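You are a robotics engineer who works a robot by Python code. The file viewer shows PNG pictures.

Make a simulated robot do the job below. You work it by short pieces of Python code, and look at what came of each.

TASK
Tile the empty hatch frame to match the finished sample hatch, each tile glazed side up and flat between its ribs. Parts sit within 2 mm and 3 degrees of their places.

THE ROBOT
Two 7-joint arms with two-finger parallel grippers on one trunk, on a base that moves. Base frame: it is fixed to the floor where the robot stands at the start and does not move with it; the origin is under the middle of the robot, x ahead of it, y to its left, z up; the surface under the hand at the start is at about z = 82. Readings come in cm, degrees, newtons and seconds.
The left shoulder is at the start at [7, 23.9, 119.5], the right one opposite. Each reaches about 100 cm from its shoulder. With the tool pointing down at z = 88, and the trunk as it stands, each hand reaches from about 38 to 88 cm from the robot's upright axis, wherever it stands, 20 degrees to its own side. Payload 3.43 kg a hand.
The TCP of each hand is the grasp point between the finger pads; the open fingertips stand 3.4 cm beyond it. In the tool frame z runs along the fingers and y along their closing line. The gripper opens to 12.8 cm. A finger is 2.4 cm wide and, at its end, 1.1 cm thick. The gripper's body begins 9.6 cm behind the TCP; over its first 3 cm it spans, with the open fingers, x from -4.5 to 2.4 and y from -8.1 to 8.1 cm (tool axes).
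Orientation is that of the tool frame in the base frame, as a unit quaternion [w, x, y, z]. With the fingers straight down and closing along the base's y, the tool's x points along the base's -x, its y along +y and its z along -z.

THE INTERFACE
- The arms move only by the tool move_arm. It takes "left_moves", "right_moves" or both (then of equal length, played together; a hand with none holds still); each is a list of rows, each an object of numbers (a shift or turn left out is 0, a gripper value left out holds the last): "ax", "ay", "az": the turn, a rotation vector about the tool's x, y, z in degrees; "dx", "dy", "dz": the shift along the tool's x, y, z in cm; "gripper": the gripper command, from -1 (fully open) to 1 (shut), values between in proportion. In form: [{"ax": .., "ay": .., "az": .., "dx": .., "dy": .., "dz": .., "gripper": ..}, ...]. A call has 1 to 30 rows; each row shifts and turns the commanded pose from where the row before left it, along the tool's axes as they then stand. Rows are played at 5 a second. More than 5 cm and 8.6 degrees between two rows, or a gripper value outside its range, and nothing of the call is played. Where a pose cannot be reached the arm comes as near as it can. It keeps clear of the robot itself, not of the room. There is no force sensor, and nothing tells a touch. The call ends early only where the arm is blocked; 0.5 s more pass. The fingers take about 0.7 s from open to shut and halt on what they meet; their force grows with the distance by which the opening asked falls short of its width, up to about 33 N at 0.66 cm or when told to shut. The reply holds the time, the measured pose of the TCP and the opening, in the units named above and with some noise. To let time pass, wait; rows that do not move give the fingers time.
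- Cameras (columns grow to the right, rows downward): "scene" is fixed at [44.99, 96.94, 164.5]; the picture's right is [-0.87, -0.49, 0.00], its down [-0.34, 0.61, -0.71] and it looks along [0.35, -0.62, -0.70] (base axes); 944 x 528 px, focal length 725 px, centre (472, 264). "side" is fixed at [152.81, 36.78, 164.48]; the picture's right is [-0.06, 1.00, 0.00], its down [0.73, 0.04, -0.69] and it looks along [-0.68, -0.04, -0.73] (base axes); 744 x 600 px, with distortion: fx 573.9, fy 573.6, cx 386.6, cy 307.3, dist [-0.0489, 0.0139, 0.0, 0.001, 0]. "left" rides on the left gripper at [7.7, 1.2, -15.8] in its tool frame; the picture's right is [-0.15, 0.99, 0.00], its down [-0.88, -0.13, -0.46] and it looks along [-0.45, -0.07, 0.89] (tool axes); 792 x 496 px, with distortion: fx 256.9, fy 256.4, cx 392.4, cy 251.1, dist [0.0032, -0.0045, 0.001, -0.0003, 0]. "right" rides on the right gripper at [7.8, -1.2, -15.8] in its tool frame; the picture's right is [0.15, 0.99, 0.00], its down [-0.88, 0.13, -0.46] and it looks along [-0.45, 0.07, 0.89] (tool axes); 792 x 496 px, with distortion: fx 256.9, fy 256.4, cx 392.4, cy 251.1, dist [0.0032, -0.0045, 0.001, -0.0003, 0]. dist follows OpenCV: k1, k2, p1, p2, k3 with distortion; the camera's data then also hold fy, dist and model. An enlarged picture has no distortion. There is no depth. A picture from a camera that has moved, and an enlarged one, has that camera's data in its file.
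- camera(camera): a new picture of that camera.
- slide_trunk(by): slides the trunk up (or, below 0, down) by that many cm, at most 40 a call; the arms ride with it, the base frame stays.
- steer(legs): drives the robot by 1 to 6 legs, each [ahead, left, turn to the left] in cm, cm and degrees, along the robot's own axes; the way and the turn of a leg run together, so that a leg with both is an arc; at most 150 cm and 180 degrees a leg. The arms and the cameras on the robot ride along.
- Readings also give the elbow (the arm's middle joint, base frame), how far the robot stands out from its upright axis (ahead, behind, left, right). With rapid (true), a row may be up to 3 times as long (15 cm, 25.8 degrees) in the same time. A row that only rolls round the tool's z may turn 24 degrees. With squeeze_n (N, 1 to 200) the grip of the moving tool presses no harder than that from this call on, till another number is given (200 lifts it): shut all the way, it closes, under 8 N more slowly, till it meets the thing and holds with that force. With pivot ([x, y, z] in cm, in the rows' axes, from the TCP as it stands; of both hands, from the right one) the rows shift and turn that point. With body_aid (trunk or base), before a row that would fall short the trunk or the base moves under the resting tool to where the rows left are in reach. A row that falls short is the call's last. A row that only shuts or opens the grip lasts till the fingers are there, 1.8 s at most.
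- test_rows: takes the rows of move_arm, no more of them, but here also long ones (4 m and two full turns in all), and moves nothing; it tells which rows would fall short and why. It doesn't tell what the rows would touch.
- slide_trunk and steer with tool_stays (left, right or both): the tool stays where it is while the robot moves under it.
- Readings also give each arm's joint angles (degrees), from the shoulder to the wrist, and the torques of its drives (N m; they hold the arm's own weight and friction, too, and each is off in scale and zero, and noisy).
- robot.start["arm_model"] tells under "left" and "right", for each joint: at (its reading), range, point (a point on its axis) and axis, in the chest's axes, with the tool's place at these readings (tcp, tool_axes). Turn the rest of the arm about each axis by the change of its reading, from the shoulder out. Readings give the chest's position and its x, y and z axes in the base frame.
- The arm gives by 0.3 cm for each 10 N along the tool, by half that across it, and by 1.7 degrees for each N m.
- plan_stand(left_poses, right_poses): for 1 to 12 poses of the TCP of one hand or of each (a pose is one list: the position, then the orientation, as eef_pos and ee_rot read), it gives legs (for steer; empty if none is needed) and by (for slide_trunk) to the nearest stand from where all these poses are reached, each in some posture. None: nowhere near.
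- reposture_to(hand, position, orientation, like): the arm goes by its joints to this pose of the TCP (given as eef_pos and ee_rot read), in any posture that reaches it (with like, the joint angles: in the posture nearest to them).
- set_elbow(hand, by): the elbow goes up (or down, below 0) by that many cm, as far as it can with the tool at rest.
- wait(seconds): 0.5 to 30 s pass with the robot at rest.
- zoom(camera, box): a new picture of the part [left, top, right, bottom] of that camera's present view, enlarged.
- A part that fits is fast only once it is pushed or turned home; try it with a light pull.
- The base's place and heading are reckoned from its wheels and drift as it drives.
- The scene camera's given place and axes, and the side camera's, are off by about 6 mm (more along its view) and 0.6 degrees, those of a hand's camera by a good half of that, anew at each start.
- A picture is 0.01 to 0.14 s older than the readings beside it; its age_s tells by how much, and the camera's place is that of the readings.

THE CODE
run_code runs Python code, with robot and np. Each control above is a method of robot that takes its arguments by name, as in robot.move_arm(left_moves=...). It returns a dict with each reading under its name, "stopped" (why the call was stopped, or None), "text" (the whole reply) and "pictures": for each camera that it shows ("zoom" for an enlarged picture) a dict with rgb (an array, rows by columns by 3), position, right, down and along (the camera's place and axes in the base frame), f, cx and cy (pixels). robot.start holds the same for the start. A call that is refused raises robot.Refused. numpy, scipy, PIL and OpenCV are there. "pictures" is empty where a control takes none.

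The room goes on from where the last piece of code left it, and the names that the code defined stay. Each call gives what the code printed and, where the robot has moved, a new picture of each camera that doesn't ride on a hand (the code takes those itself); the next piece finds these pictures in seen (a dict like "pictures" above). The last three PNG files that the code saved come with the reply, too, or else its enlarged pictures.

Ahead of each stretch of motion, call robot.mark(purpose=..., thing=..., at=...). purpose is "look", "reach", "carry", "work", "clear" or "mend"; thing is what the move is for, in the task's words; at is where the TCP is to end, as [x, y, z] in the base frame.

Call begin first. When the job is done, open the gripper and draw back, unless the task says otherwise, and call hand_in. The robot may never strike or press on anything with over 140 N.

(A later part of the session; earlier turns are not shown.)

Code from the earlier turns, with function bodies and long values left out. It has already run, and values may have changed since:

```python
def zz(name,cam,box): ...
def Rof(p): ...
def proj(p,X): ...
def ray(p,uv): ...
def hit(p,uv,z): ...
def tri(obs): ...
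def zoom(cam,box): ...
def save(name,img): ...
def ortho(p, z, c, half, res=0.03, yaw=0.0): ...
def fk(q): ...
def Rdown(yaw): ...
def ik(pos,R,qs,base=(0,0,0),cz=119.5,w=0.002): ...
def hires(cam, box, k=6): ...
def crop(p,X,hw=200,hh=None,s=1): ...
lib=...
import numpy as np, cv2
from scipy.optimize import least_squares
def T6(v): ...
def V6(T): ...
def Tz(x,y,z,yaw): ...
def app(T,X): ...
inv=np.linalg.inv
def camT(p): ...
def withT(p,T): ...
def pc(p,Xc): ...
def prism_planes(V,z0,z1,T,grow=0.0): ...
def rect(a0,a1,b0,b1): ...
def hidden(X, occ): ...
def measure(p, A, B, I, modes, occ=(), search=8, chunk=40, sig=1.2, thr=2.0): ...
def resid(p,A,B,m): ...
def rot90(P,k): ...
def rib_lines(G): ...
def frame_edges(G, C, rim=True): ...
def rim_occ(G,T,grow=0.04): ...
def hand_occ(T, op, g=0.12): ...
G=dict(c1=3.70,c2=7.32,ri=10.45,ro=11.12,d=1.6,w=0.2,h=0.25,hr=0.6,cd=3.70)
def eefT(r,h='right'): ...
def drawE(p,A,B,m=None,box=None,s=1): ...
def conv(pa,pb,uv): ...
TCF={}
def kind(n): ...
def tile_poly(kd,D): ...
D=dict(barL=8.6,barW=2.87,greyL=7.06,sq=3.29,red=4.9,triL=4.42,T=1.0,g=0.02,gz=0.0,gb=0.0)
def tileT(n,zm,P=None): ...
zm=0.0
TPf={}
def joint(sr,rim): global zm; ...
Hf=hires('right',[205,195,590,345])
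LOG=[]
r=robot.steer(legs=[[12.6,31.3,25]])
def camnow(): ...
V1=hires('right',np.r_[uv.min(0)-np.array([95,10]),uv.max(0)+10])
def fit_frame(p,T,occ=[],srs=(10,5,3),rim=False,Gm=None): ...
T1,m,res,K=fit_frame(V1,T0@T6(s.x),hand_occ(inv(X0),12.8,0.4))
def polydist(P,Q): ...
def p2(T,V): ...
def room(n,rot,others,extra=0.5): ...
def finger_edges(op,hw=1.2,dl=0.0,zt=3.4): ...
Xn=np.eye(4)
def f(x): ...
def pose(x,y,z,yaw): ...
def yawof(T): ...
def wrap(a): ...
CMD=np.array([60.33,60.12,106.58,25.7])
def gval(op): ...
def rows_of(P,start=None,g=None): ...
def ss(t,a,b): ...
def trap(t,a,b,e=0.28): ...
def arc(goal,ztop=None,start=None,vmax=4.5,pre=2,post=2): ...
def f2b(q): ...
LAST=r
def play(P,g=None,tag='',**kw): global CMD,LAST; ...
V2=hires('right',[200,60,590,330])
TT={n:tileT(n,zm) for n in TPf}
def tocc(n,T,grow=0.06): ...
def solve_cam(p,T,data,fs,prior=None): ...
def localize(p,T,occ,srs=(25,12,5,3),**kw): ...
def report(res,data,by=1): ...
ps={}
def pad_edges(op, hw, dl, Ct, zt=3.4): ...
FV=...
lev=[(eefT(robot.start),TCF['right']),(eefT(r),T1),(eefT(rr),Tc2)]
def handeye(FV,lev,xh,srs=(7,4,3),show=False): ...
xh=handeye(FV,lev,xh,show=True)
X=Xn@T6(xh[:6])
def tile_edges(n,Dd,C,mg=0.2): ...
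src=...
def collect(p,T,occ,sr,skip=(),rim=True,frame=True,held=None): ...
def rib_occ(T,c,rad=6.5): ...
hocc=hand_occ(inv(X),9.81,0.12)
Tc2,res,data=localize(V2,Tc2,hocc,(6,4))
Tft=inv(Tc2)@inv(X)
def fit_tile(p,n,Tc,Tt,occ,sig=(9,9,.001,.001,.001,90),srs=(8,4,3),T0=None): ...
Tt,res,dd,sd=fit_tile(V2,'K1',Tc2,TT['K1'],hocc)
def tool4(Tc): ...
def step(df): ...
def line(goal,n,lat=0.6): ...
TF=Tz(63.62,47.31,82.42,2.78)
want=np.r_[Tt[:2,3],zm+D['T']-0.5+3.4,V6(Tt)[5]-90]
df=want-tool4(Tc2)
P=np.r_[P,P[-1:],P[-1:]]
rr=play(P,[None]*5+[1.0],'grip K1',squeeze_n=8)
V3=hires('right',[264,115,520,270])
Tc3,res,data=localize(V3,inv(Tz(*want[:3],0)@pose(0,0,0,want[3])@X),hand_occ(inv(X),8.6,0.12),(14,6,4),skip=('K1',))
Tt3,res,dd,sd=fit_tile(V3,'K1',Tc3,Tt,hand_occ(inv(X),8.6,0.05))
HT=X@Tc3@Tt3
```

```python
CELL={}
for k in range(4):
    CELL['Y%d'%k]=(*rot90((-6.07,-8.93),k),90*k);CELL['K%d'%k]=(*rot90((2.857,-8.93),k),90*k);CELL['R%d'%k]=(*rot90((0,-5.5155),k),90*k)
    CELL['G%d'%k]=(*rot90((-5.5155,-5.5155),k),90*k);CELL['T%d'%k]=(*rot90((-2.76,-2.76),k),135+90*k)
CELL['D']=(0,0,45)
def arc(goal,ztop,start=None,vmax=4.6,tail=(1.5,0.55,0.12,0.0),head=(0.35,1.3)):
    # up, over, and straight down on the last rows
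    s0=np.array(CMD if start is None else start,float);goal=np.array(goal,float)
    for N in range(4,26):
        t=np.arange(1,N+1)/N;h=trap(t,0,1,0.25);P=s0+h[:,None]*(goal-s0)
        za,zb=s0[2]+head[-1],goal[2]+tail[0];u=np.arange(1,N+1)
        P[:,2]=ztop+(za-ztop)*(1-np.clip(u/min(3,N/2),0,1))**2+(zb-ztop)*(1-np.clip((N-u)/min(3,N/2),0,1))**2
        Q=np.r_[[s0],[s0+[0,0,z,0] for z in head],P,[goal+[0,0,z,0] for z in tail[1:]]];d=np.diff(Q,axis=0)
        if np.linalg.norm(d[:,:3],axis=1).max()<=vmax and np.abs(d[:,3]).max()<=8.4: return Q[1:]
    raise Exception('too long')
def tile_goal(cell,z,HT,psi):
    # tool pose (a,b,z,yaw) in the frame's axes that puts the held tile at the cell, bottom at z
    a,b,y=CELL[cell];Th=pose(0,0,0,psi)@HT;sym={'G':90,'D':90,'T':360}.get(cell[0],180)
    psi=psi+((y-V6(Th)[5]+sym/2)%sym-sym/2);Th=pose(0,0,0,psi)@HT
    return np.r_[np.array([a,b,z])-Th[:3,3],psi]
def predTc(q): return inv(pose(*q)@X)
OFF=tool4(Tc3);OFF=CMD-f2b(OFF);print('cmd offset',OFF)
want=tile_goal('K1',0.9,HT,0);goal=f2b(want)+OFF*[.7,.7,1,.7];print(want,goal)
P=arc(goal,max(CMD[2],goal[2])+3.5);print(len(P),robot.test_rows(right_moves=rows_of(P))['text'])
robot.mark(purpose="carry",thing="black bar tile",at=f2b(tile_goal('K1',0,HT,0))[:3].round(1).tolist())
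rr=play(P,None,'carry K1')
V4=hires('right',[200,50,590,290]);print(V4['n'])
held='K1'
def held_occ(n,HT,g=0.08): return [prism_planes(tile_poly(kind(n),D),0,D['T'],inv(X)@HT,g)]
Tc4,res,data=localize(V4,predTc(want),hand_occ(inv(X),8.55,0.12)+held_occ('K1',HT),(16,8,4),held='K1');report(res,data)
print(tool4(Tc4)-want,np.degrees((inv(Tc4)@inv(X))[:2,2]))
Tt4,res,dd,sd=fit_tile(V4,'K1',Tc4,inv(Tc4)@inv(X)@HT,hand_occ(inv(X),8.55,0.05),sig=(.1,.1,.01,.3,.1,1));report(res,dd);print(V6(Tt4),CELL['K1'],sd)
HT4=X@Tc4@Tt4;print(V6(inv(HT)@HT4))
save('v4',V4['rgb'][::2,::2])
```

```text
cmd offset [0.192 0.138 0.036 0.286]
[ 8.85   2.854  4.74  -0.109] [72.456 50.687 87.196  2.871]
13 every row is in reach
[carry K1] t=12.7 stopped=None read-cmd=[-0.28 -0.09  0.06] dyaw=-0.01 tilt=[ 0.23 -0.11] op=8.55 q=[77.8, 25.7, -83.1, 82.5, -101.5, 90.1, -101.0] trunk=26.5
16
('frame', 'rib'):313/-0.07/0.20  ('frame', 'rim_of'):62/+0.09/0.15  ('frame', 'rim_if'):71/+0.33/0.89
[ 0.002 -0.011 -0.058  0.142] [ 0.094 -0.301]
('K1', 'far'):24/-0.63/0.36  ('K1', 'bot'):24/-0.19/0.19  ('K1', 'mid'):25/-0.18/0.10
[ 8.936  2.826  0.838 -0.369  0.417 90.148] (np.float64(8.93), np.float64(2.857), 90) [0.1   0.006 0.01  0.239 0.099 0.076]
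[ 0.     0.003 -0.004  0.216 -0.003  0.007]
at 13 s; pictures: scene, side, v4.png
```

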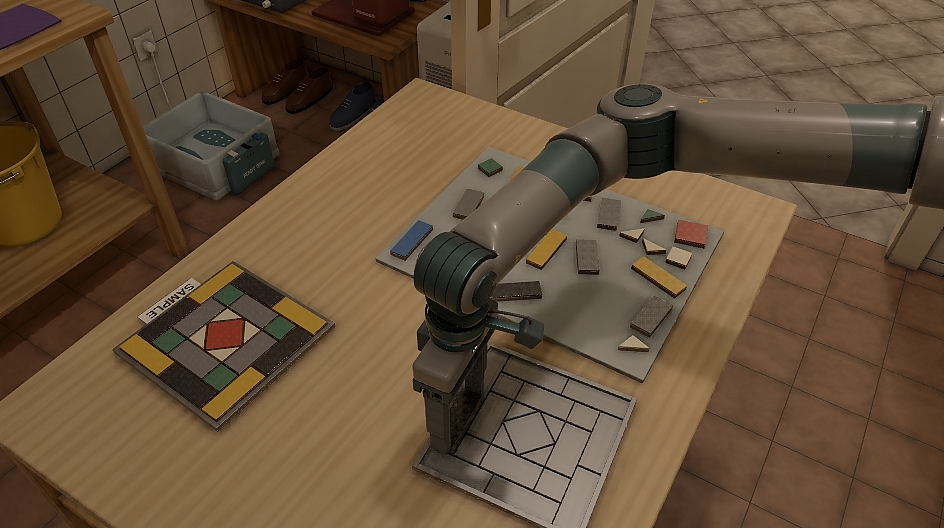

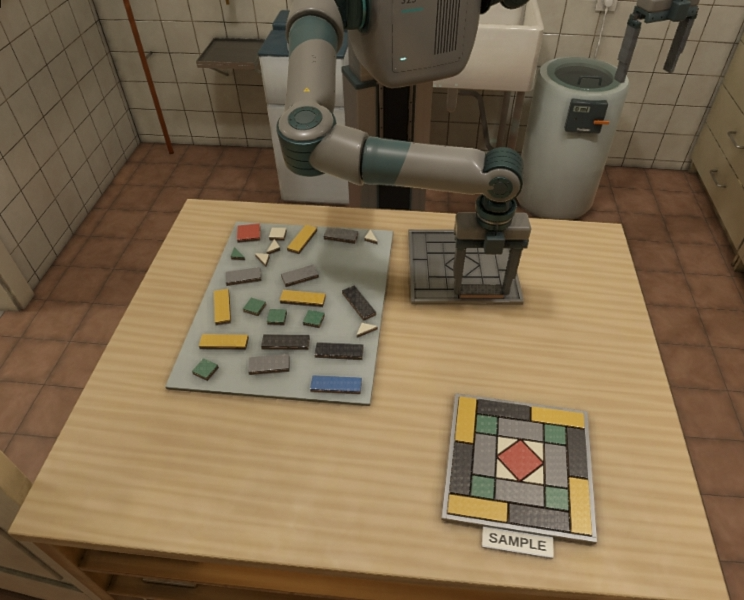

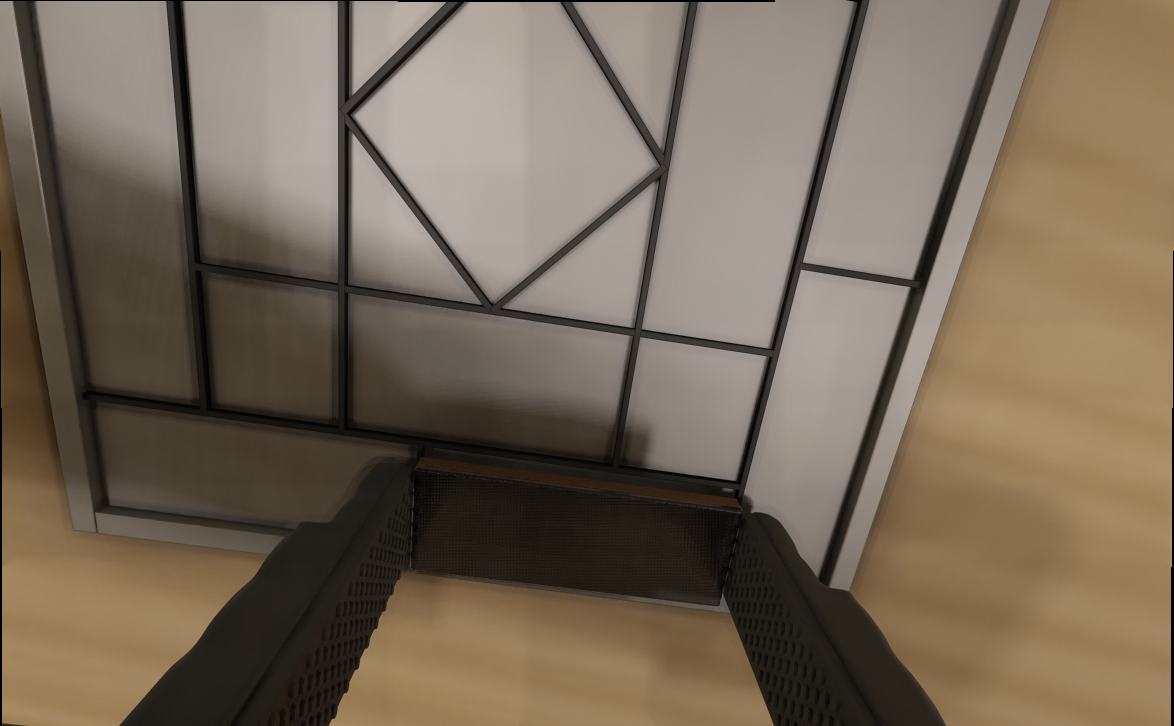

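```python
VLOG=[]
def look_place(want,box=[264,115,520,270],op=None,srs=(12,6,4),name=None):
    global HT,VV,TcV,TtV
    op=op or LAST['right_opening']
    VV=hires('right',box)
    TcV,res,data=localize(VV,predTc(want),hand_occ(inv(X),op,0.12)+held_occ(held,HT),srs,held=held);report(res,data,0)
    TtV,res,dd,sd=fit_tile(VV,held,TcV,inv(TcV)@inv(X)@HT,hand_occ(inv(X),op,0.05),sig=(.1,.1,.01,.3,.1,1),srs=(6,4,3));report(res,dd,0)
    H2=X@TcV@TtV;t4=tool4(TcV);tilt=np.degrees((inv(TcV)@inv(X))[:2,2])
    VLOG.append((LOG[-1][0],CMD.copy(),t4,tilt,LAST['right_joint angles'],TcV.copy(),eefT(LAST)))
    print('tool-want',t4-want,'tilt',tilt,'slip',V6(inv(HT)@H2))
    return H2
def cell_err(Tt,cell):
    a,b,y=CELL[cell];sym={'G':90,'D':90,'T':360}.get(cell[0],180);yw=np.degrees(np.arctan2(Tt[1,0],Tt[0,0]))
    return np.array([Tt[0,3]-a,Tt[1,3]-b,Tt[2,3],(yw-y+sym/2)%sym-sym/2])
def corners_z(n,Tt): V=tile_poly(kind(n),D);return app(Tt,np.c_[V,np.zeros(len(V))])[:,2]
e=cell_err(Tt4,'K1');df=np.array([-e[0],-e[1],0.42-e[2],-e[3]]);want=tool4(Tc4)+df;print(df)
rr=play(line(step(df),2,1.0),None,'lower K1')
H2=look_place(want);print(cell_err(TtV,'K1'),corners_z(held,TtV))
```

```text
[-0.006  0.031 -0.418 -0.149]
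[lower K1] t=13.4 stopped=None read-cmd=[-0.1  -0.1   0.06] dyaw=0.14 tilt=[ 0.23 -0.11] op=8.55 q=[77.5, 25.6, -83.2, 82.4, -101.7, 89.8, -101.1] trunk=26.5
rib:188/-0.10/0.16  rim_of:35/+0.03/0.20  rim_if:22/-0.15/0.46
far:24/-1.28/0.39  bot:24/-0.26/0.17  mid:25/-0.07/0.13
tool-want [ 0.032 -0.073  0.022  0.153] tilt [ 0.1   -0.331] slip [ 0.     0.    -0.004  0.161 -0.001  0.007]
[ 0.035 -0.075  0.442  0.152] [0.483 0.403 0.401 0.481]
at 13 s; pictures: scene, side, 151_zoom.png, 152_zoom.png, 153_zoom.png
```

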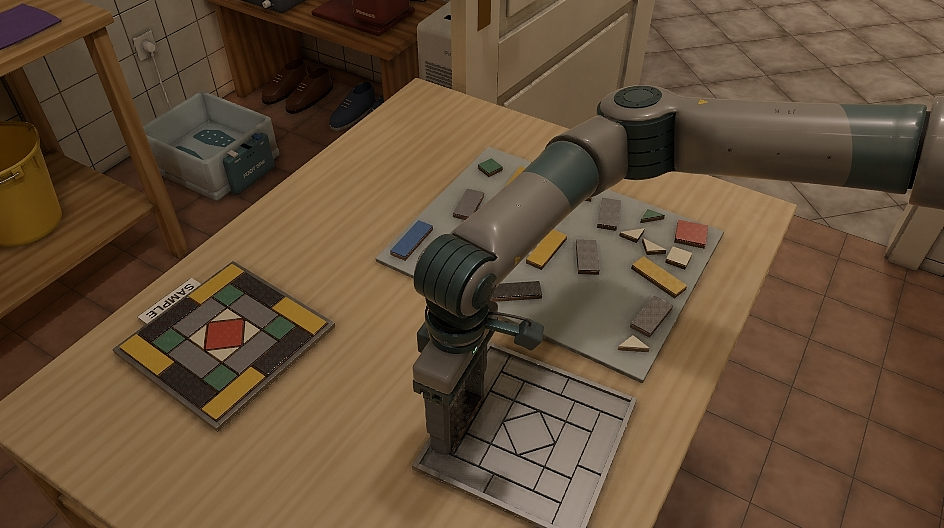

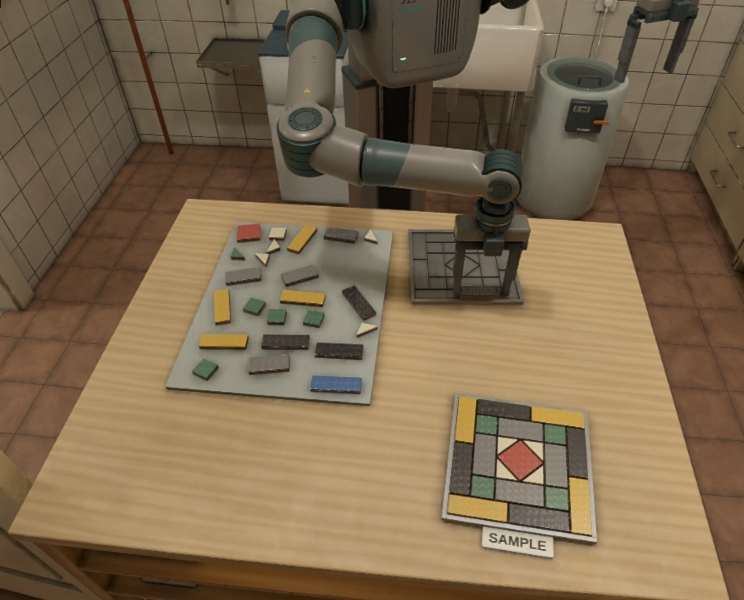

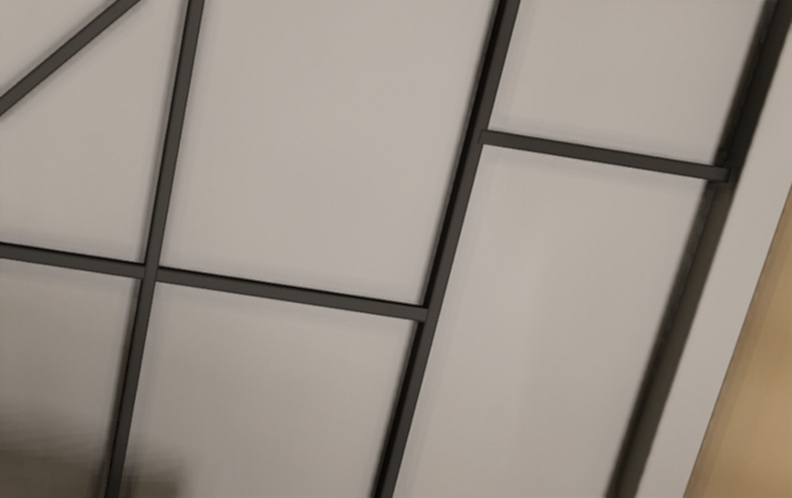

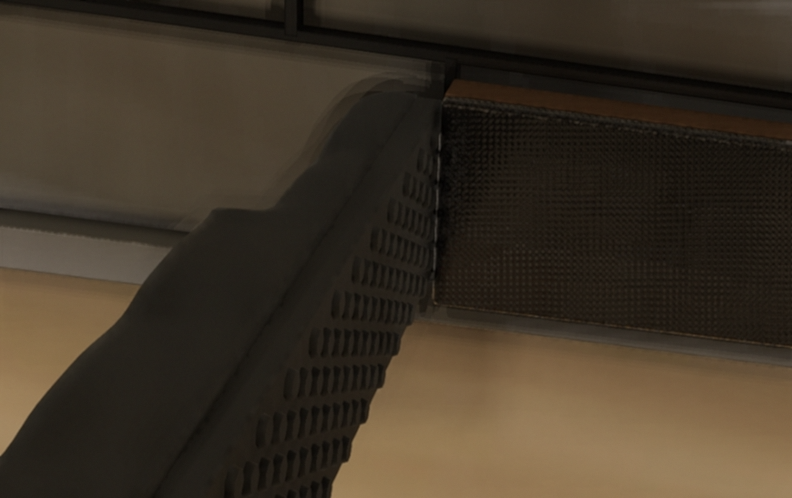

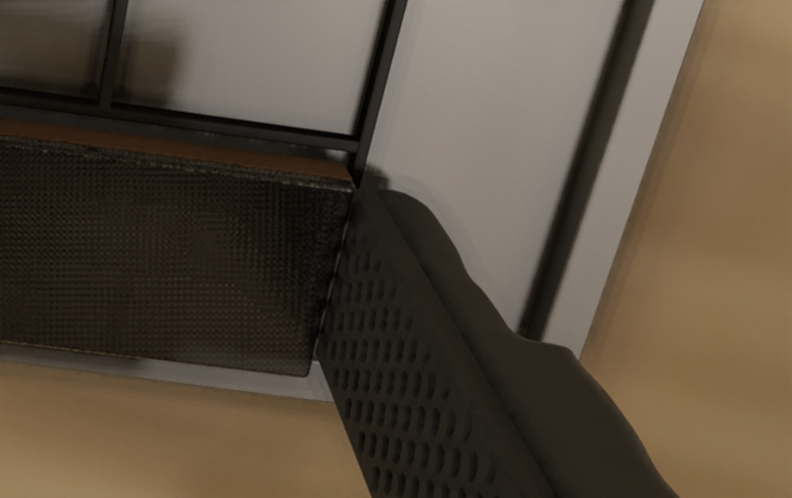

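```python
def blank(): save('zz_none',np.zeros((8,8,3)))
e=cell_err(TtV,'K1');df=np.array([-e[0],-e[1],-0.03,-e[3]]);want=tool4(TcV)+df;print(df)
rr=play(line(step(df),1,1.0),None,'trim K1')
H2=look_place(want);print(cell_err(TtV,'K1'),corners_z(held,TtV));blank()
```

```text
[-0.035  0.075 -0.03  -0.152]
[trim K1] t=14.1 stopped=None read-cmd=[-0.13 -0.18  0.  ] dyaw=-0.28 tilt=[ 0.24 -0.45] op=8.55 q=[77.5, 25.5, -83.3, 82.4, -101.7, 89.8, -100.5] trunk=26.5
rib:174/-0.09/0.16  rim_of:32/-0.04/0.29  rim_if:23/-0.16/0.52
far:24/-1.26/0.49  bot:24/-0.33/0.24  mid:25/-0.10/0.16
tool-want [-0.076  0.001 -0.058 -0.365] tilt [ 0.048 -0.433] slip [ 0.     0.    -0.004  0.158 -0.    -0.017]
[-0.08  -0.007  0.354 -0.389] [0.402 0.306 0.307 0.402]
at 14 s; pictures: scene, side, zz_none.png
```

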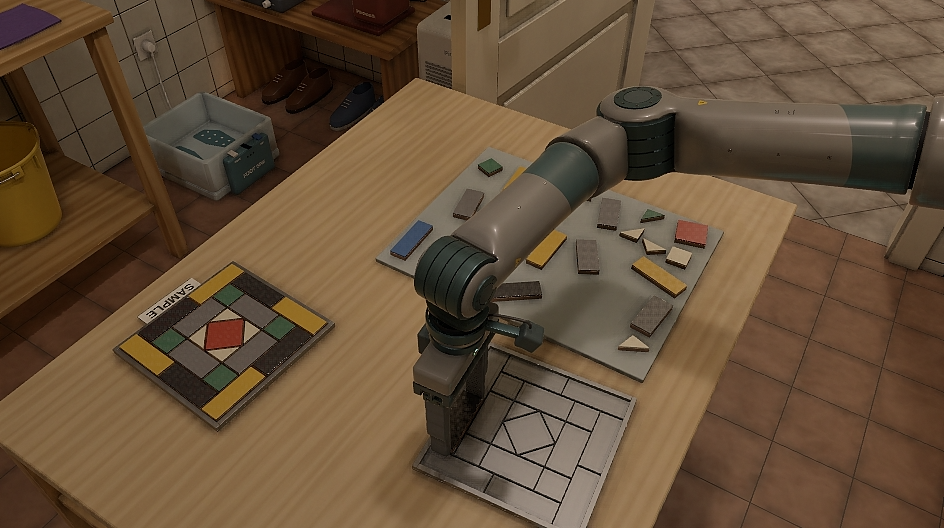

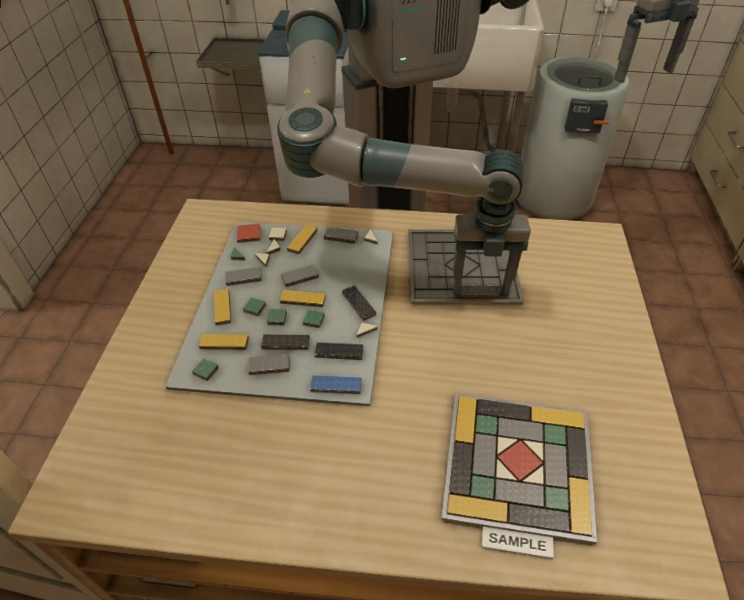

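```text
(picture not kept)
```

```python
def rest(s):
    global LAST
    rr=robot.wait(seconds=s);LAST=rr;LOG.append(('wait',{k:v for k,v in rr.items() if k!='pictures'},CMD.copy()))
    T=eefT(rr);print(f"[wait] t={rr['t']} read-cmd={(T[:3,3]-CMD[:3]).round(2)} dyaw={wrap(yawof(T)-CMD[3]):.2f} q={rr['right_joint angles']} tq={rr['right_joint torques']}")
rest(1.0)
H2=look_place(want);print(cell_err(TtV,'K1'),corners_z(held,TtV));blank()
for l in LOG[-5:]: print(l[0],l[1]['right_joint torques'])
```

```text
[wait] t=15.1 read-cmd=[-0.11 -0.19 -0.01] dyaw=-0.28 q=[77.4, 25.5, -83.3, 82.4, -101.7, 89.8, -100.5] tq=[27.77, 1.3, 11.65, 3.21, -0.24, -0.26, 0.16]
rib:174/-0.09/0.15  rim_of:32/-0.01/0.26  rim_if:23/-0.13/0.52
far:24/-1.28/0.49  bot:24/-0.44/0.26  mid:25/-0.07/0.18
tool-want [-0.058 -0.005 -0.051 -0.348] tilt [ 0.05 -0.42] slip [ 0.    -0.    -0.004  0.142 -0.    -0.027]
[-0.062 -0.012  0.361 -0.382] [0.407 0.314 0.314 0.407]
grip K1 [17.66, 4.35, 11.18, 2.9, -0.15, -0.18, 0.1]
carry K1 [27.52, 1.19, 11.74, 3.19, -0.19, -0.32, 0.1]
lower K1 [27.48, 0.83, 11.45, 3.25, -0.3, -0.34, 0.12]
trim K1 [28.34, 0.54, 11.74, 2.94, -0.14, -0.14, 0.16]
wait [27.77, 1.3, 11.65, 3.21, -0.24, -0.26, 0.16]
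at 15 s; pictures: scene, side, zz_none.png
```

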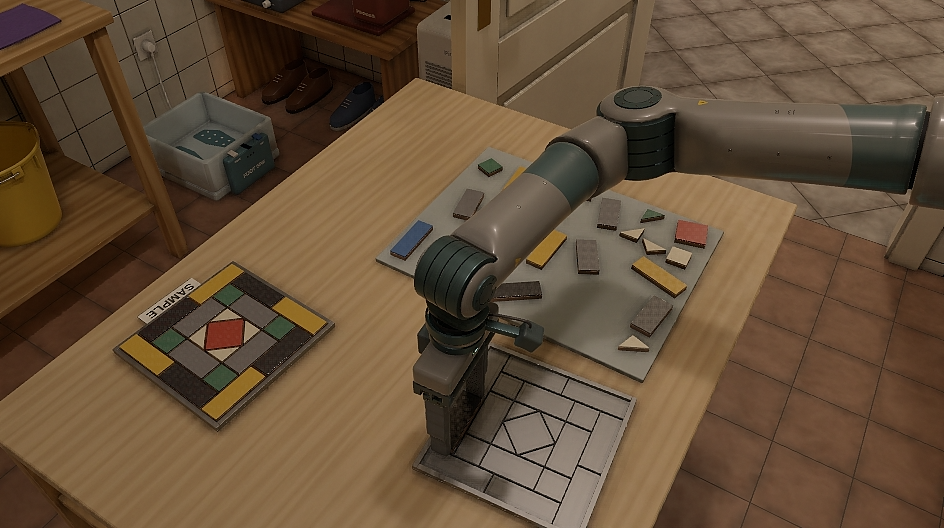

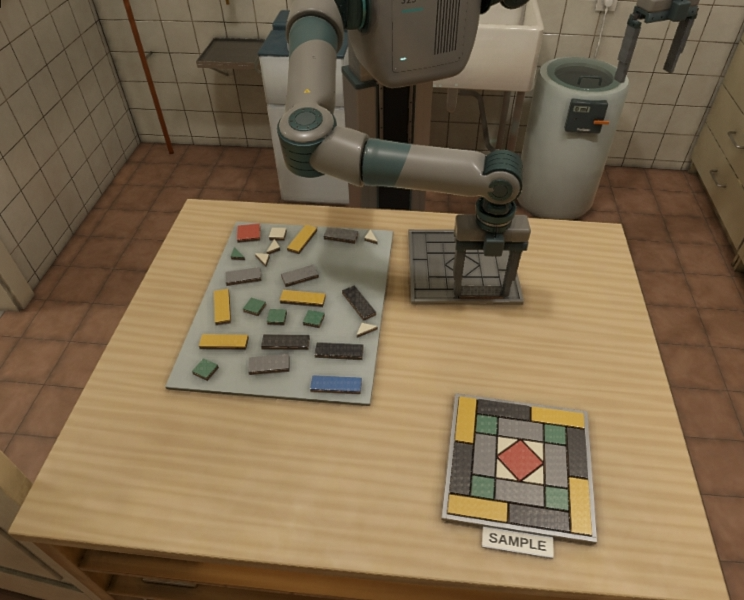

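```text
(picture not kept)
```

```python
e=cell_err(TtV,'K1');df=np.array([-e[0],-e[1],0.0,-e[3]*0.6]);want=tool4(TcV)+df;print(df)
g0=step(df);P=np.array([CMD+(g0-CMD)*t for t in (1/3,2/3,1)])
rr=play(P,None,'trim K1')
H2=look_place(want);print(cell_err(TtV,'K1'),corners_z(held,TtV));blank()
```

```text
[0.062 0.012 0.    0.229]
[trim K1] t=16.1 stopped=None read-cmd=[-0.15 -0.29 -0.09] dyaw=0.07 tilt=[-0.12  0.11] op=8.55 q=[77.4, 25.6, -83.1, 82.1, -101.4, 89.6, -101.5] trunk=26.5
rib:185/-0.11/0.15  rim_of:36/+0.05/0.21  rim_if:24/-0.20/0.42
far:24/-1.39/0.35  bot:24/-0.30/0.13  mid:25/-0.10/0.18
tool-want [ 0.078 -0.007  0.096  0.281] tilt [-0.182 -0.038] slip [ 0.    -0.    -0.004  0.157 -0.     0.002]
[0.063 0.019 0.456 0.158] [0.468 0.432 0.444 0.48 ]
at 16 s; pictures: scene, side, zz_none.png
```

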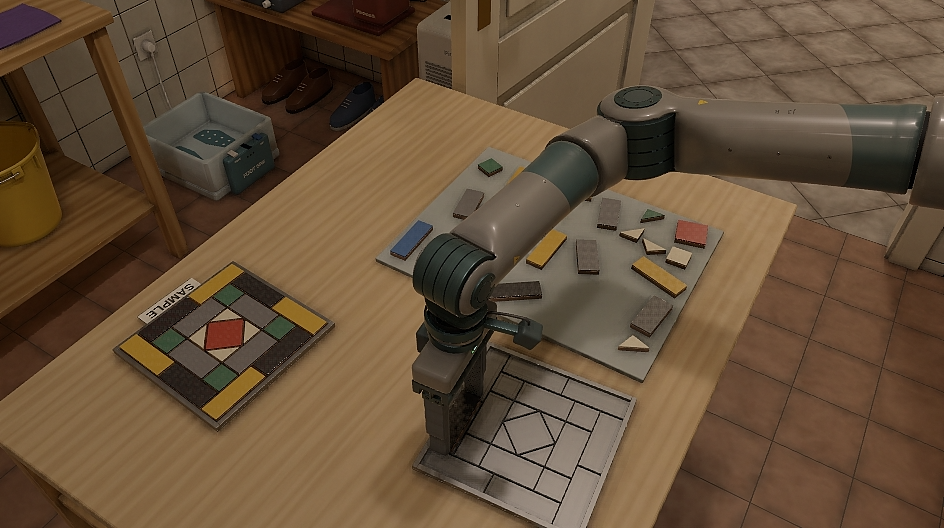

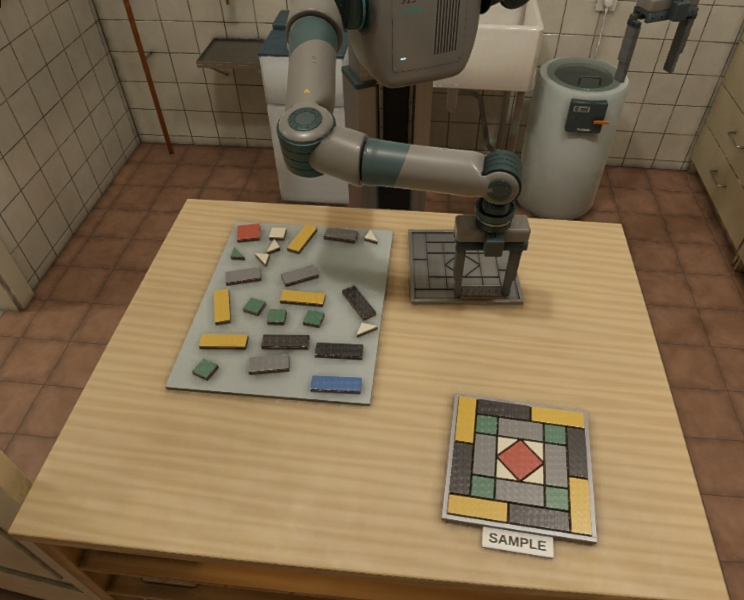

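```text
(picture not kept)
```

```python
df=np.array([0.0,0.0,-0.42,0.0]);want=tool4(TcV)+df
rr=play(line(step(df),2,1.0),None,'seat K1')
H2=look_place(want);print(cell_err(TtV,'K1'),corners_z(held,TtV));save('v',VV['rgb'][350:,300:1300]*1.5)
```

```text
[seat K1] t=16.8 stopped=None read-cmd=[-0.05 -0.1   0.  ] dyaw=-0.05 tilt=[-0.23 -0.12] op=8.55 q=[77.2, 25.4, -83.2, 81.8, -101.6, 89.5, -101.4] trunk=26.5
rib:183/-0.08/0.18  rim_of:32/+0.01/0.26  rim_if:23/-0.12/0.48
far:24/-1.61/0.35  bot:23/-0.45/0.23  mid:25/-0.04/0.10
tool-want [-0.014  0.071  0.074 -0.081] tilt [-0.207 -0.23 ] slip [ 0.    -0.003 -0.004  0.095  0.     0.012]
[0.05  0.077 0.11  0.087] [0.137 0.072 0.083 0.148]
at 17 s; pictures: scene, side, v.png
```

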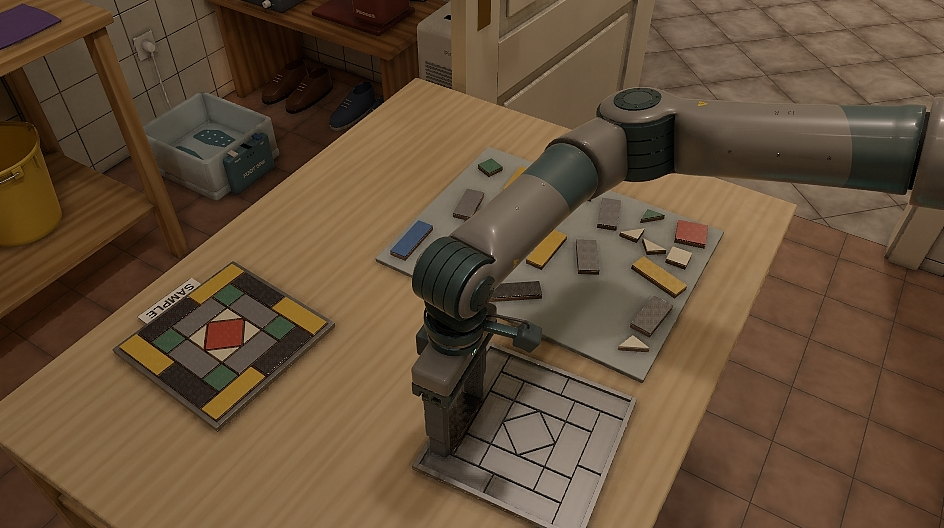

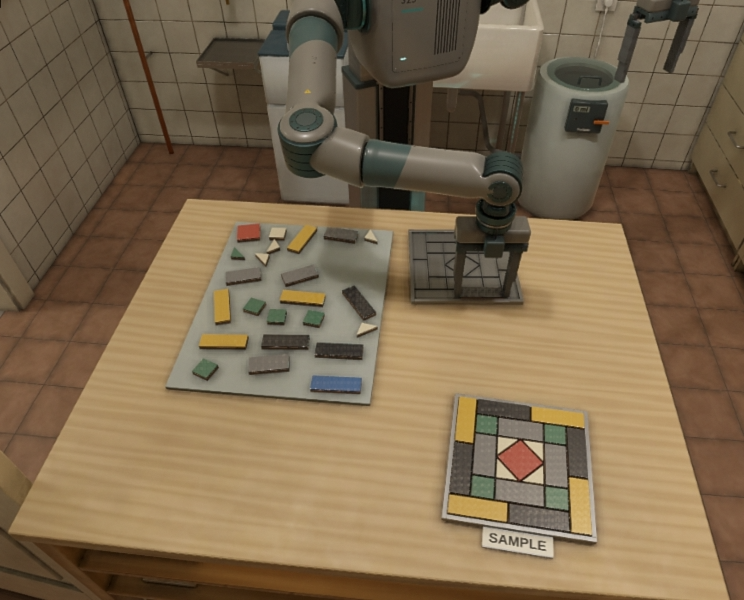

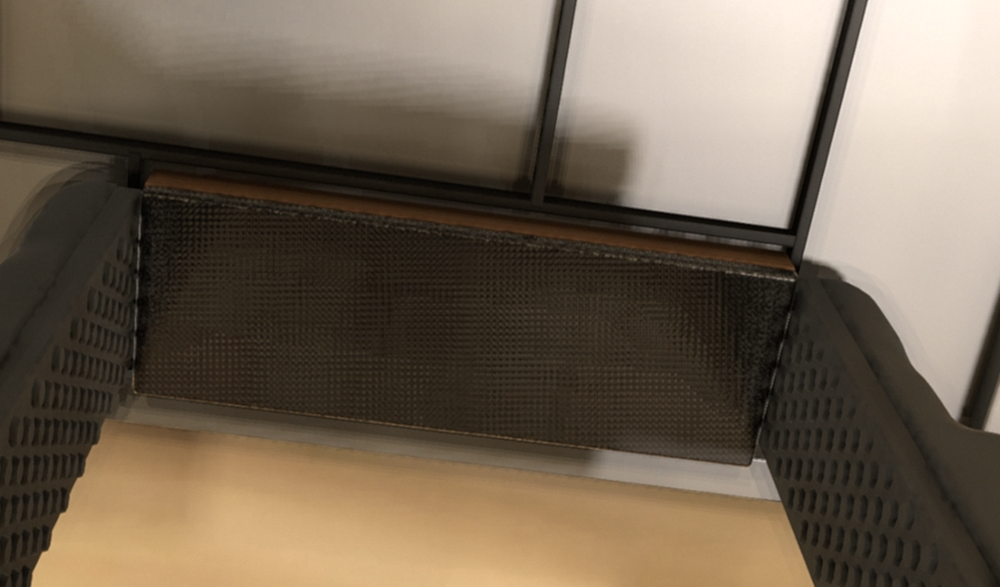

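```python
PLACED={}
def check_placed(n,cell,Tc0,Tt0,box=[264,115,520,270]):
    global VV,TcV
    op=LAST['right_opening'];VV=hires('right',box);ho=hand_occ(inv(X),op,0.08)
    yw=np.degrees(np.arctan2(Tt0[1,0],Tt0[0,0]));Tq=Tz(Tt0[0,3],Tt0[1,3],0,yw);TT[n]=Tq
    TcV,res,data=localize(VV,Tc0,ho,(10,5,4),skip=(n,));report(res,data,0)
    t4=tool4(TcV);tilt=np.degrees((inv(TcV)@inv(X))[:2,2]);VLOG.append((LOG[-1][0],CMD.copy(),t4,tilt,LAST['right_joint angles'],TcV.copy(),eefT(LAST)))
    oo=ho+rim_occ(G,TcV,0.02)+rib_occ(TcV,Tq[:2,3])+[tocc(o,TcV@TT[o],0.03) for o in PLACED if o!=n]
    Tq,res,dd,sd=fit_tile(VV,n,TcV,Tq,oo,sig=(.3,.3,.001,.001,.001,5),srs=(8,4,3));report(res,dd,0)
    Tfree,res2,dd2,sd2=fit_tile(VV,n,TcV,Tq,oo,sig=(.3,.3,.2,3,3,5),srs=(5,3))
    print('tool moved',t4-tool4(Tc0),'| flat fit',cell_err(Tq,cell),sd[[0,1,5]],'| free z',corners_z(n,Tfree),sd2[2:5])
    TT[n]=Tq;PLACED[n]=cell
    A,B,*_=tile_edges(n,D,inv(TcV@Tq)[:3,3]);c=pc(VV,app(TcV@Tq,[0,0,.9]))
    im=dict(VV);im['rgb']=np.clip(255*(VV['rgb']/255.)**0.7,0,255).astype(np.uint8)
    save('v',drawE(im,app(TcV@Tq,A),app(TcV@Tq,B),None,[c[0]-430,c[1]-330,c[0]+430,c[1]+300],0.8))
robot.mark(purpose="clear",thing="black bar tile",at=CMD[:3].round(1).tolist())
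rr=play([CMD.copy()],[gval(9.4)],'release K1')
check_placed('K1','K1',TcV,TtV);held=None
```

```text
[release K1] t=17.3 stopped=None read-cmd=[-0.22 -0.18  0.14] dyaw=-0.05 tilt=[-0.22 -0.23] op=9.47 q=[77.2, 25.5, -83.3, 81.9, -101.6, 89.6, -101.3] trunk=26.5
rib:182/-0.10/0.19  rim_of:32/+0.06/0.21  rim_if:21/-0.15/0.47
far:38/-0.90/1.46  bot:4/-0.57/0.16  mid:25/-0.26/0.12
tool moved [-0.083 -0.047 -0.005  0.013] | flat fit [ 0.024  0.048 -0.     0.171] [0.007 0.004 0.093] | free z [-0.069  0.002  0.078  0.007] [0.031 0.456 0.837]
at 17 s; pictures: scene, side, v.png
```

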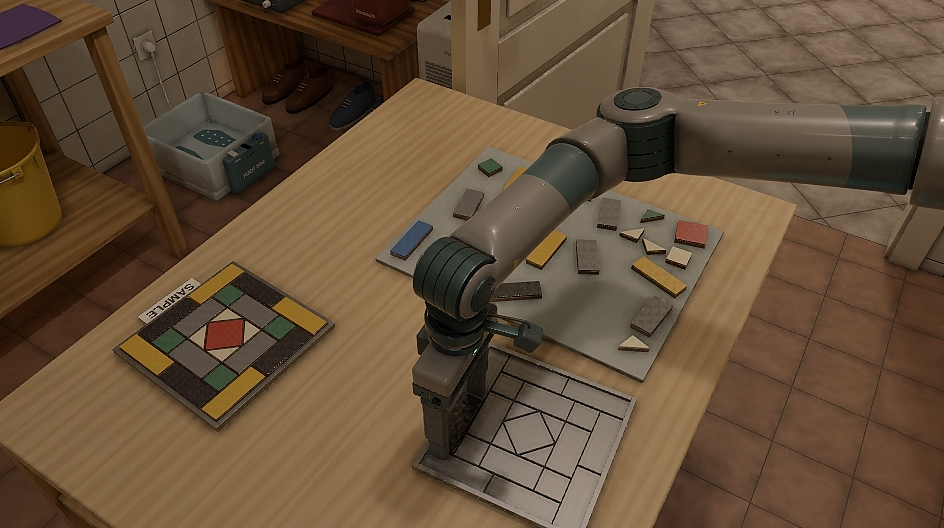

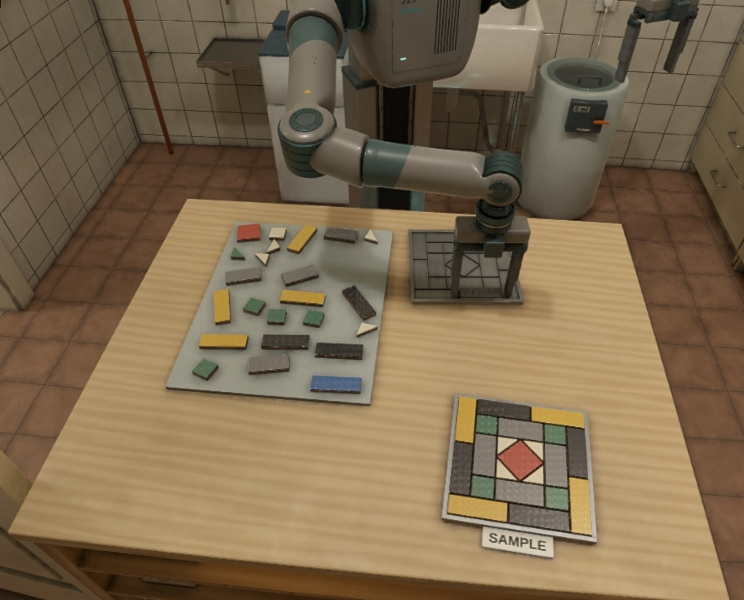

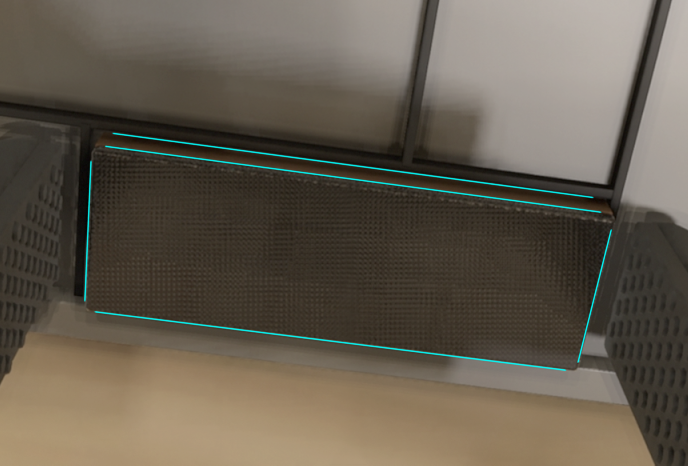

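```python
for tag,Tc_,l in (('hover K1',Tc2,LOG[1]),('grip K1',Tc3,LOG[2]),('carry K1',Tc4,LOG[3])):
    VLOG.insert(['hover K1','grip K1','carry K1'].index(tag),(tag,l[2],tool4(Tc_),np.degrees((inv(Tc_)@inv(X))[:2,2]),l[1]['right_joint angles'],Tc_,eefT(l[1])))
LEV=3.85
def errs():
    # actual minus commanded, at the tile's level, in the frame's axes
    E=[];Q=[]
    for v in VLOG:
        c=np.r_[app(inv(TF),v[1][:3]),v[1][3]-V6(TF)[5]];e=v[2]-c;e[3]=wrap(e[3]);e[:2]+=LEV*np.radians(v[3]);E.append(e);Q.append(c)
    return np.array(Q),np.array(E)
def kern(A,B):
    d2=((A[:,None,:2]-B[None,:,:2])**2).sum(-1);dp=np.radians(A[:,None,3]-B[None,:,3])
    return 0.15**2+0.06**2*np.exp(-d2/2/30**2)+0.04**2*np.cos(dp)+0.02**2*np.exp(-d2/2/6**2-dp**2/2/0.6**2)
SKIP=set()
def mean_err(q):
    Q,E=errs();ok=np.array([v[0]!='wait' and i not in SKIP for i,v in enumerate(VLOG)]);Q,E=Q[ok],E[ok]
    return (kern(np.array([q]),Q)@np.linalg.solve(kern(Q,Q)+0.045**2*np.eye(len(Q)),E))[0]
def cmd_for(q): return f2b(q-mean_err(q))
def look_mat(want,n,box=[230,100,560,270],srs=(14,6,4)):
    global VV,TcV
    op=LAST['right_opening'];VV=hires('right',box);ho=hand_occ(inv(X),op,0.12)
    TcV,res,data=localize(VV,predTc(want),ho,srs,skip=(n,) if held else ());report(res,data,0)
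    t4=tool4(TcV);tilt=np.degrees((inv(TcV)@inv(X))[:2,2]);VLOG.append((LOG[-1][0],CMD.copy(),t4,tilt,LAST['right_joint angles'],TcV.copy(),eefT(LAST)))
    Tt,res,dd,sd=fit_tile(VV,n,TcV,TT[n],hand_occ(inv(X),op,0.05),sig=(.2,.2,.001,.001,.001,3),srs=(10,5,3));report(res,dd,0)
    print('tool-want',t4-want,'tilt',tilt,'tile moved',V6(inv(TT[n])@Tt)[[0,1,5]],'sd',sd[[0,1,5]])
    return Tt
def width(n,rot): return np.ptp(p2(Tz(0,0,0,-rot),tile_poly(kind(n),D))[:,1])
def grip_pose(n,psi,depth):
    yw=V6(TT[n])[5];psi=psi+((yw-psi+45)%90-45);return np.r_[TT[n][:2,3],zm+D['T']-depth+3.4,psi]
THING={'K':'black bar tile','Y':'yellow bar tile','R':'grey tile','G':'green square tile','T':'cream triangle tile','D':'red square tile'}
def reach(n,psi,depth,extra=0.5,above=0.0):
    want=grip_pose(n,psi,depth);rot=round((want[3]-V6(TT[n])[5])/90)*90;w=width(n,rot)
    print('room',room(n,rot,[o for o in TT if o not in PLACED],extra))
    robot.mark(purpose="reach",thing=THING[n[0]],at=f2b(want)[:3].round(1).tolist())
    want=want+[0,0,above,0];goal=cmd_for(want)
    P=arc(goal,TF[2,3]+zm+D['T']+3.4+3.2,head=(0.4,1.5),tail=(1.7,0.65,0.14,0.0) if above==0 else (0.9,0.25,0.0))
    op0=LAST['right_opening'];g=[None,None]+[gval(op0+(w+2*extra-0.07-op0)*ss(i,1,max(3,len(P)-5))) for i in range(2,len(P))]
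    t=robot.test_rows(right_moves=rows_of(P))['text'];assert t.startswith('every row'),t
    play(P,g,'reach '+n);return want
Q,E=errs()
for v,e in zip(VLOG,E): print(v[0],e,v[3])
want=reach('K2',30,0.45,above=1.3)
Tt=look_mat(want,'K2');TT['K2']=Tt;blank()
```

```text
hover K1 [-0.163 -0.063 -0.011 -0.201] [-0.123  0.138]
grip K1 [-0.212 -0.122 -0.036 -0.286] [-0.198  0.101]
carry K1 [-0.131 -0.121 -0.095 -0.058] [ 0.094 -0.301]
lower K1 [-0.098 -0.196 -0.072  0.095] [ 0.1   -0.331]
trim K1 [-0.178 -0.202 -0.13  -0.27 ] [ 0.048 -0.433]
wait [-0.16  -0.207 -0.124 -0.253] [ 0.05 -0.42]
trim K1 [-0.098 -0.188 -0.028  0.028] [-0.182 -0.038]
seat K1 [-0.114 -0.131  0.046 -0.053] [-0.207 -0.23 ]
release K1 [-0.196 -0.183  0.041 -0.041] [-0.194 -0.3  ]
room [('T4', 5.43), ('Y2', 3.62)]
[reach K2] t=20.6 stopped=None read-cmd=[-0.1  -0.27 -0.03] dyaw=-0.01 tilt=[-0.36  0.01] op=5.53 q=[76.4, 54.6, -82.0, 96.6, -98.1, 87.8, -147.3] trunk=26.5
rim_on:16/+0.08/0.17  far:40/+0.21/1.09  bot:28/+0.15/0.41  mid:29/-0.18/0.66
far:22/-0.04/0.45  bot:7/+0.13/0.20  mid:7/-0.08/0.17
tool-want [ 0.032 -0.4    0.284  0.249] tilt [-0.405  1.415] tile moved [0.001 0.072 0.212] sd [0.005 0.006 0.125]
at 21 s; pictures: scene, side, zz_none.png
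```

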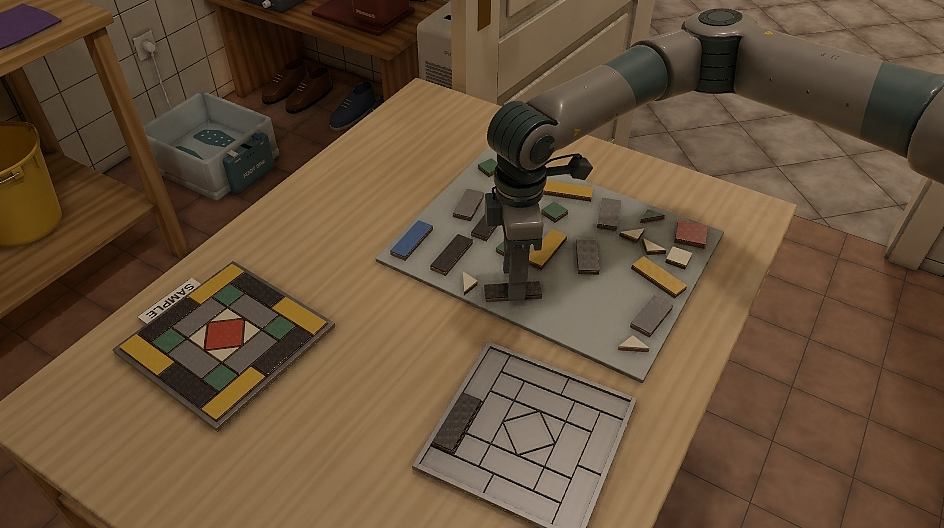

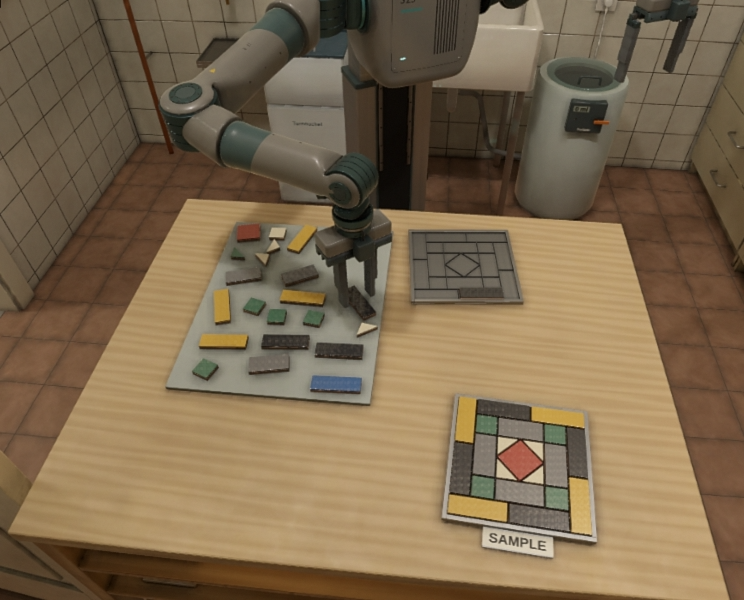

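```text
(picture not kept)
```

```python
print(VV['spread']);Vold=VV
VV=hires('right',[200,50,590,290]);print(VV['spread'],VV['position'],Vold['position'])
save('v',Vold['rgb'][::2,::2]);save('v2',VV['rgb'][::2,::2])
```

```text
0.18999999999999773
0.0 [ 70.94  21.05 103.74] [ 70.95  21.06 103.79]
at 21 s; pictures: v.png, v2.png
```

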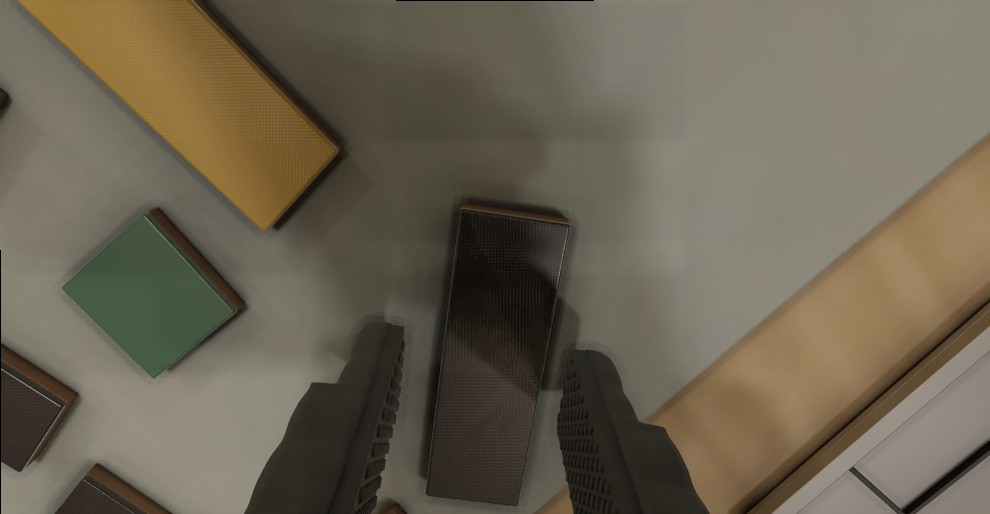

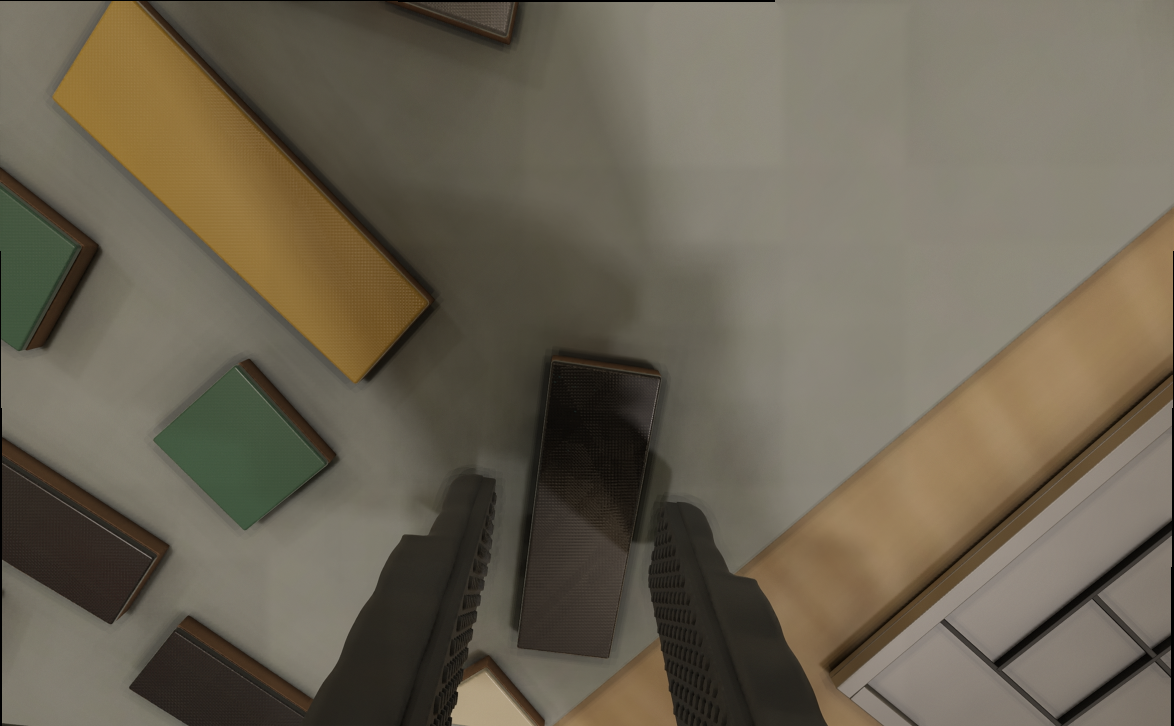

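```python
VLOG.pop();TT['K2']=tileT('K2',zm)
ho=hand_occ(inv(X),4.0,0.2)
for fr in (True,False):
    TcV,res,data=localize(VV,predTc(want),ho,(14,6,4),frame=fr);report(res,data,1)
    print(tool4(TcV)-want,np.degrees((inv(TcV)@inv(X))[:2,2]))
AA=np.concatenate([d[1] for d in data]);BB=np.concatenate([d[2] for d in data]);A,B,*_=frame_edges(G,inv(TcV)[:3,3])
AA=np.r_[AA,A];BB=np.r_[BB,B];k=(app(TcV,AA)[:,2]>3)&(app(TcV,BB)[:,2]>3)
save('v',drawE(VV,app(TcV,AA[k]),app(TcV,BB[k]),np.concatenate([d[3] for d in data]),None,0.7))
```

```text
('frame', 'rib'):45/+0.11/0.31  ('frame', 'rim_if'):1/-0.84/0.00  ('frame', 'rim_on'):25/-0.60/0.67  ('frame', 'rim_in'):22/-0.31/0.29  ('R3', 'bot'):6/-0.44/0.10  ('R3', 'mid'):5/-1.06/0.09  ('K2', 'far'):18/+0.21/0.70  ('K2', 'bot'):5/-0.26/0.03  ('K2', 'mid'):5/-0.79/0.08  ('Y2', 'far'):25/+0.06/0.13  ('Y2', 'bot'):19/-0.02/0.21  ('Y2', 'mid'):20/+0.06/0.09  ('G2', 'bot'):10/+1.05/1.54  ('G2', 'mid'):9/-0.23/0.09  ('G3', 'far'):16/+0.23/0.59  ('G3', 'bot'):6/-0.22/0.02  ('G3', 'mid'):6/-0.43/0.03  ('T4', 'bot'):2/-0.69/0.06  ('T4', 'mid'):1/-0.97/0.00  ('K3', 'far'):6/-0.50/0.12  ('K3', 'bot'):12/+0.13/0.34  ('K3', 'mid'):12/-0.08/0.21  ('K4', 'bot'):3/+0.09/0.04  ('K4', 'mid'):2/+0.14/0.05
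[ 0.066 -0.269 -0.013  0.073] [-0.158 -0.089]
('R3', 'bot'):6/-0.02/0.09  ('R3', 'mid'):5/-0.64/0.11  ('K2', 'far'):18/-0.20/1.09  ('K2', 'bot'):5/-0.01/0.07  ('K2', 'mid'):5/-0.51/0.13  ('Y2', 'far'):25/-0.04/0.10  ('Y2', 'bot'):19/-0.03/0.26  ('Y2', 'mid'):20/+0.10/0.07  ('G2', 'bot'):10/+0.84/1.49  ('G2', 'mid'):9/-0.30/0.10  ('G3', 'far'):16/+0.14/0.69  ('G3', 'bot'):6/-0.13/0.01  ('G3', 'mid'):6/-0.25/0.02  ('T4', 'bot'):2/-0.37/0.07  ('T4', 'mid'):1/-0.57/0.00  ('K3', 'far'):6/-0.26/0.08  ('K3', 'bot'):12/-0.11/0.21  ('K3', 'mid'):12/-0.16/0.15  ('K4', 'bot'):3/+0.11/0.04  ('K4', 'mid'):2/+0.19/0.03
[ 0.063 -0.264 -0.038  0.072] [-0.092 -0.169]
at 21 s; pictures: v.png
```

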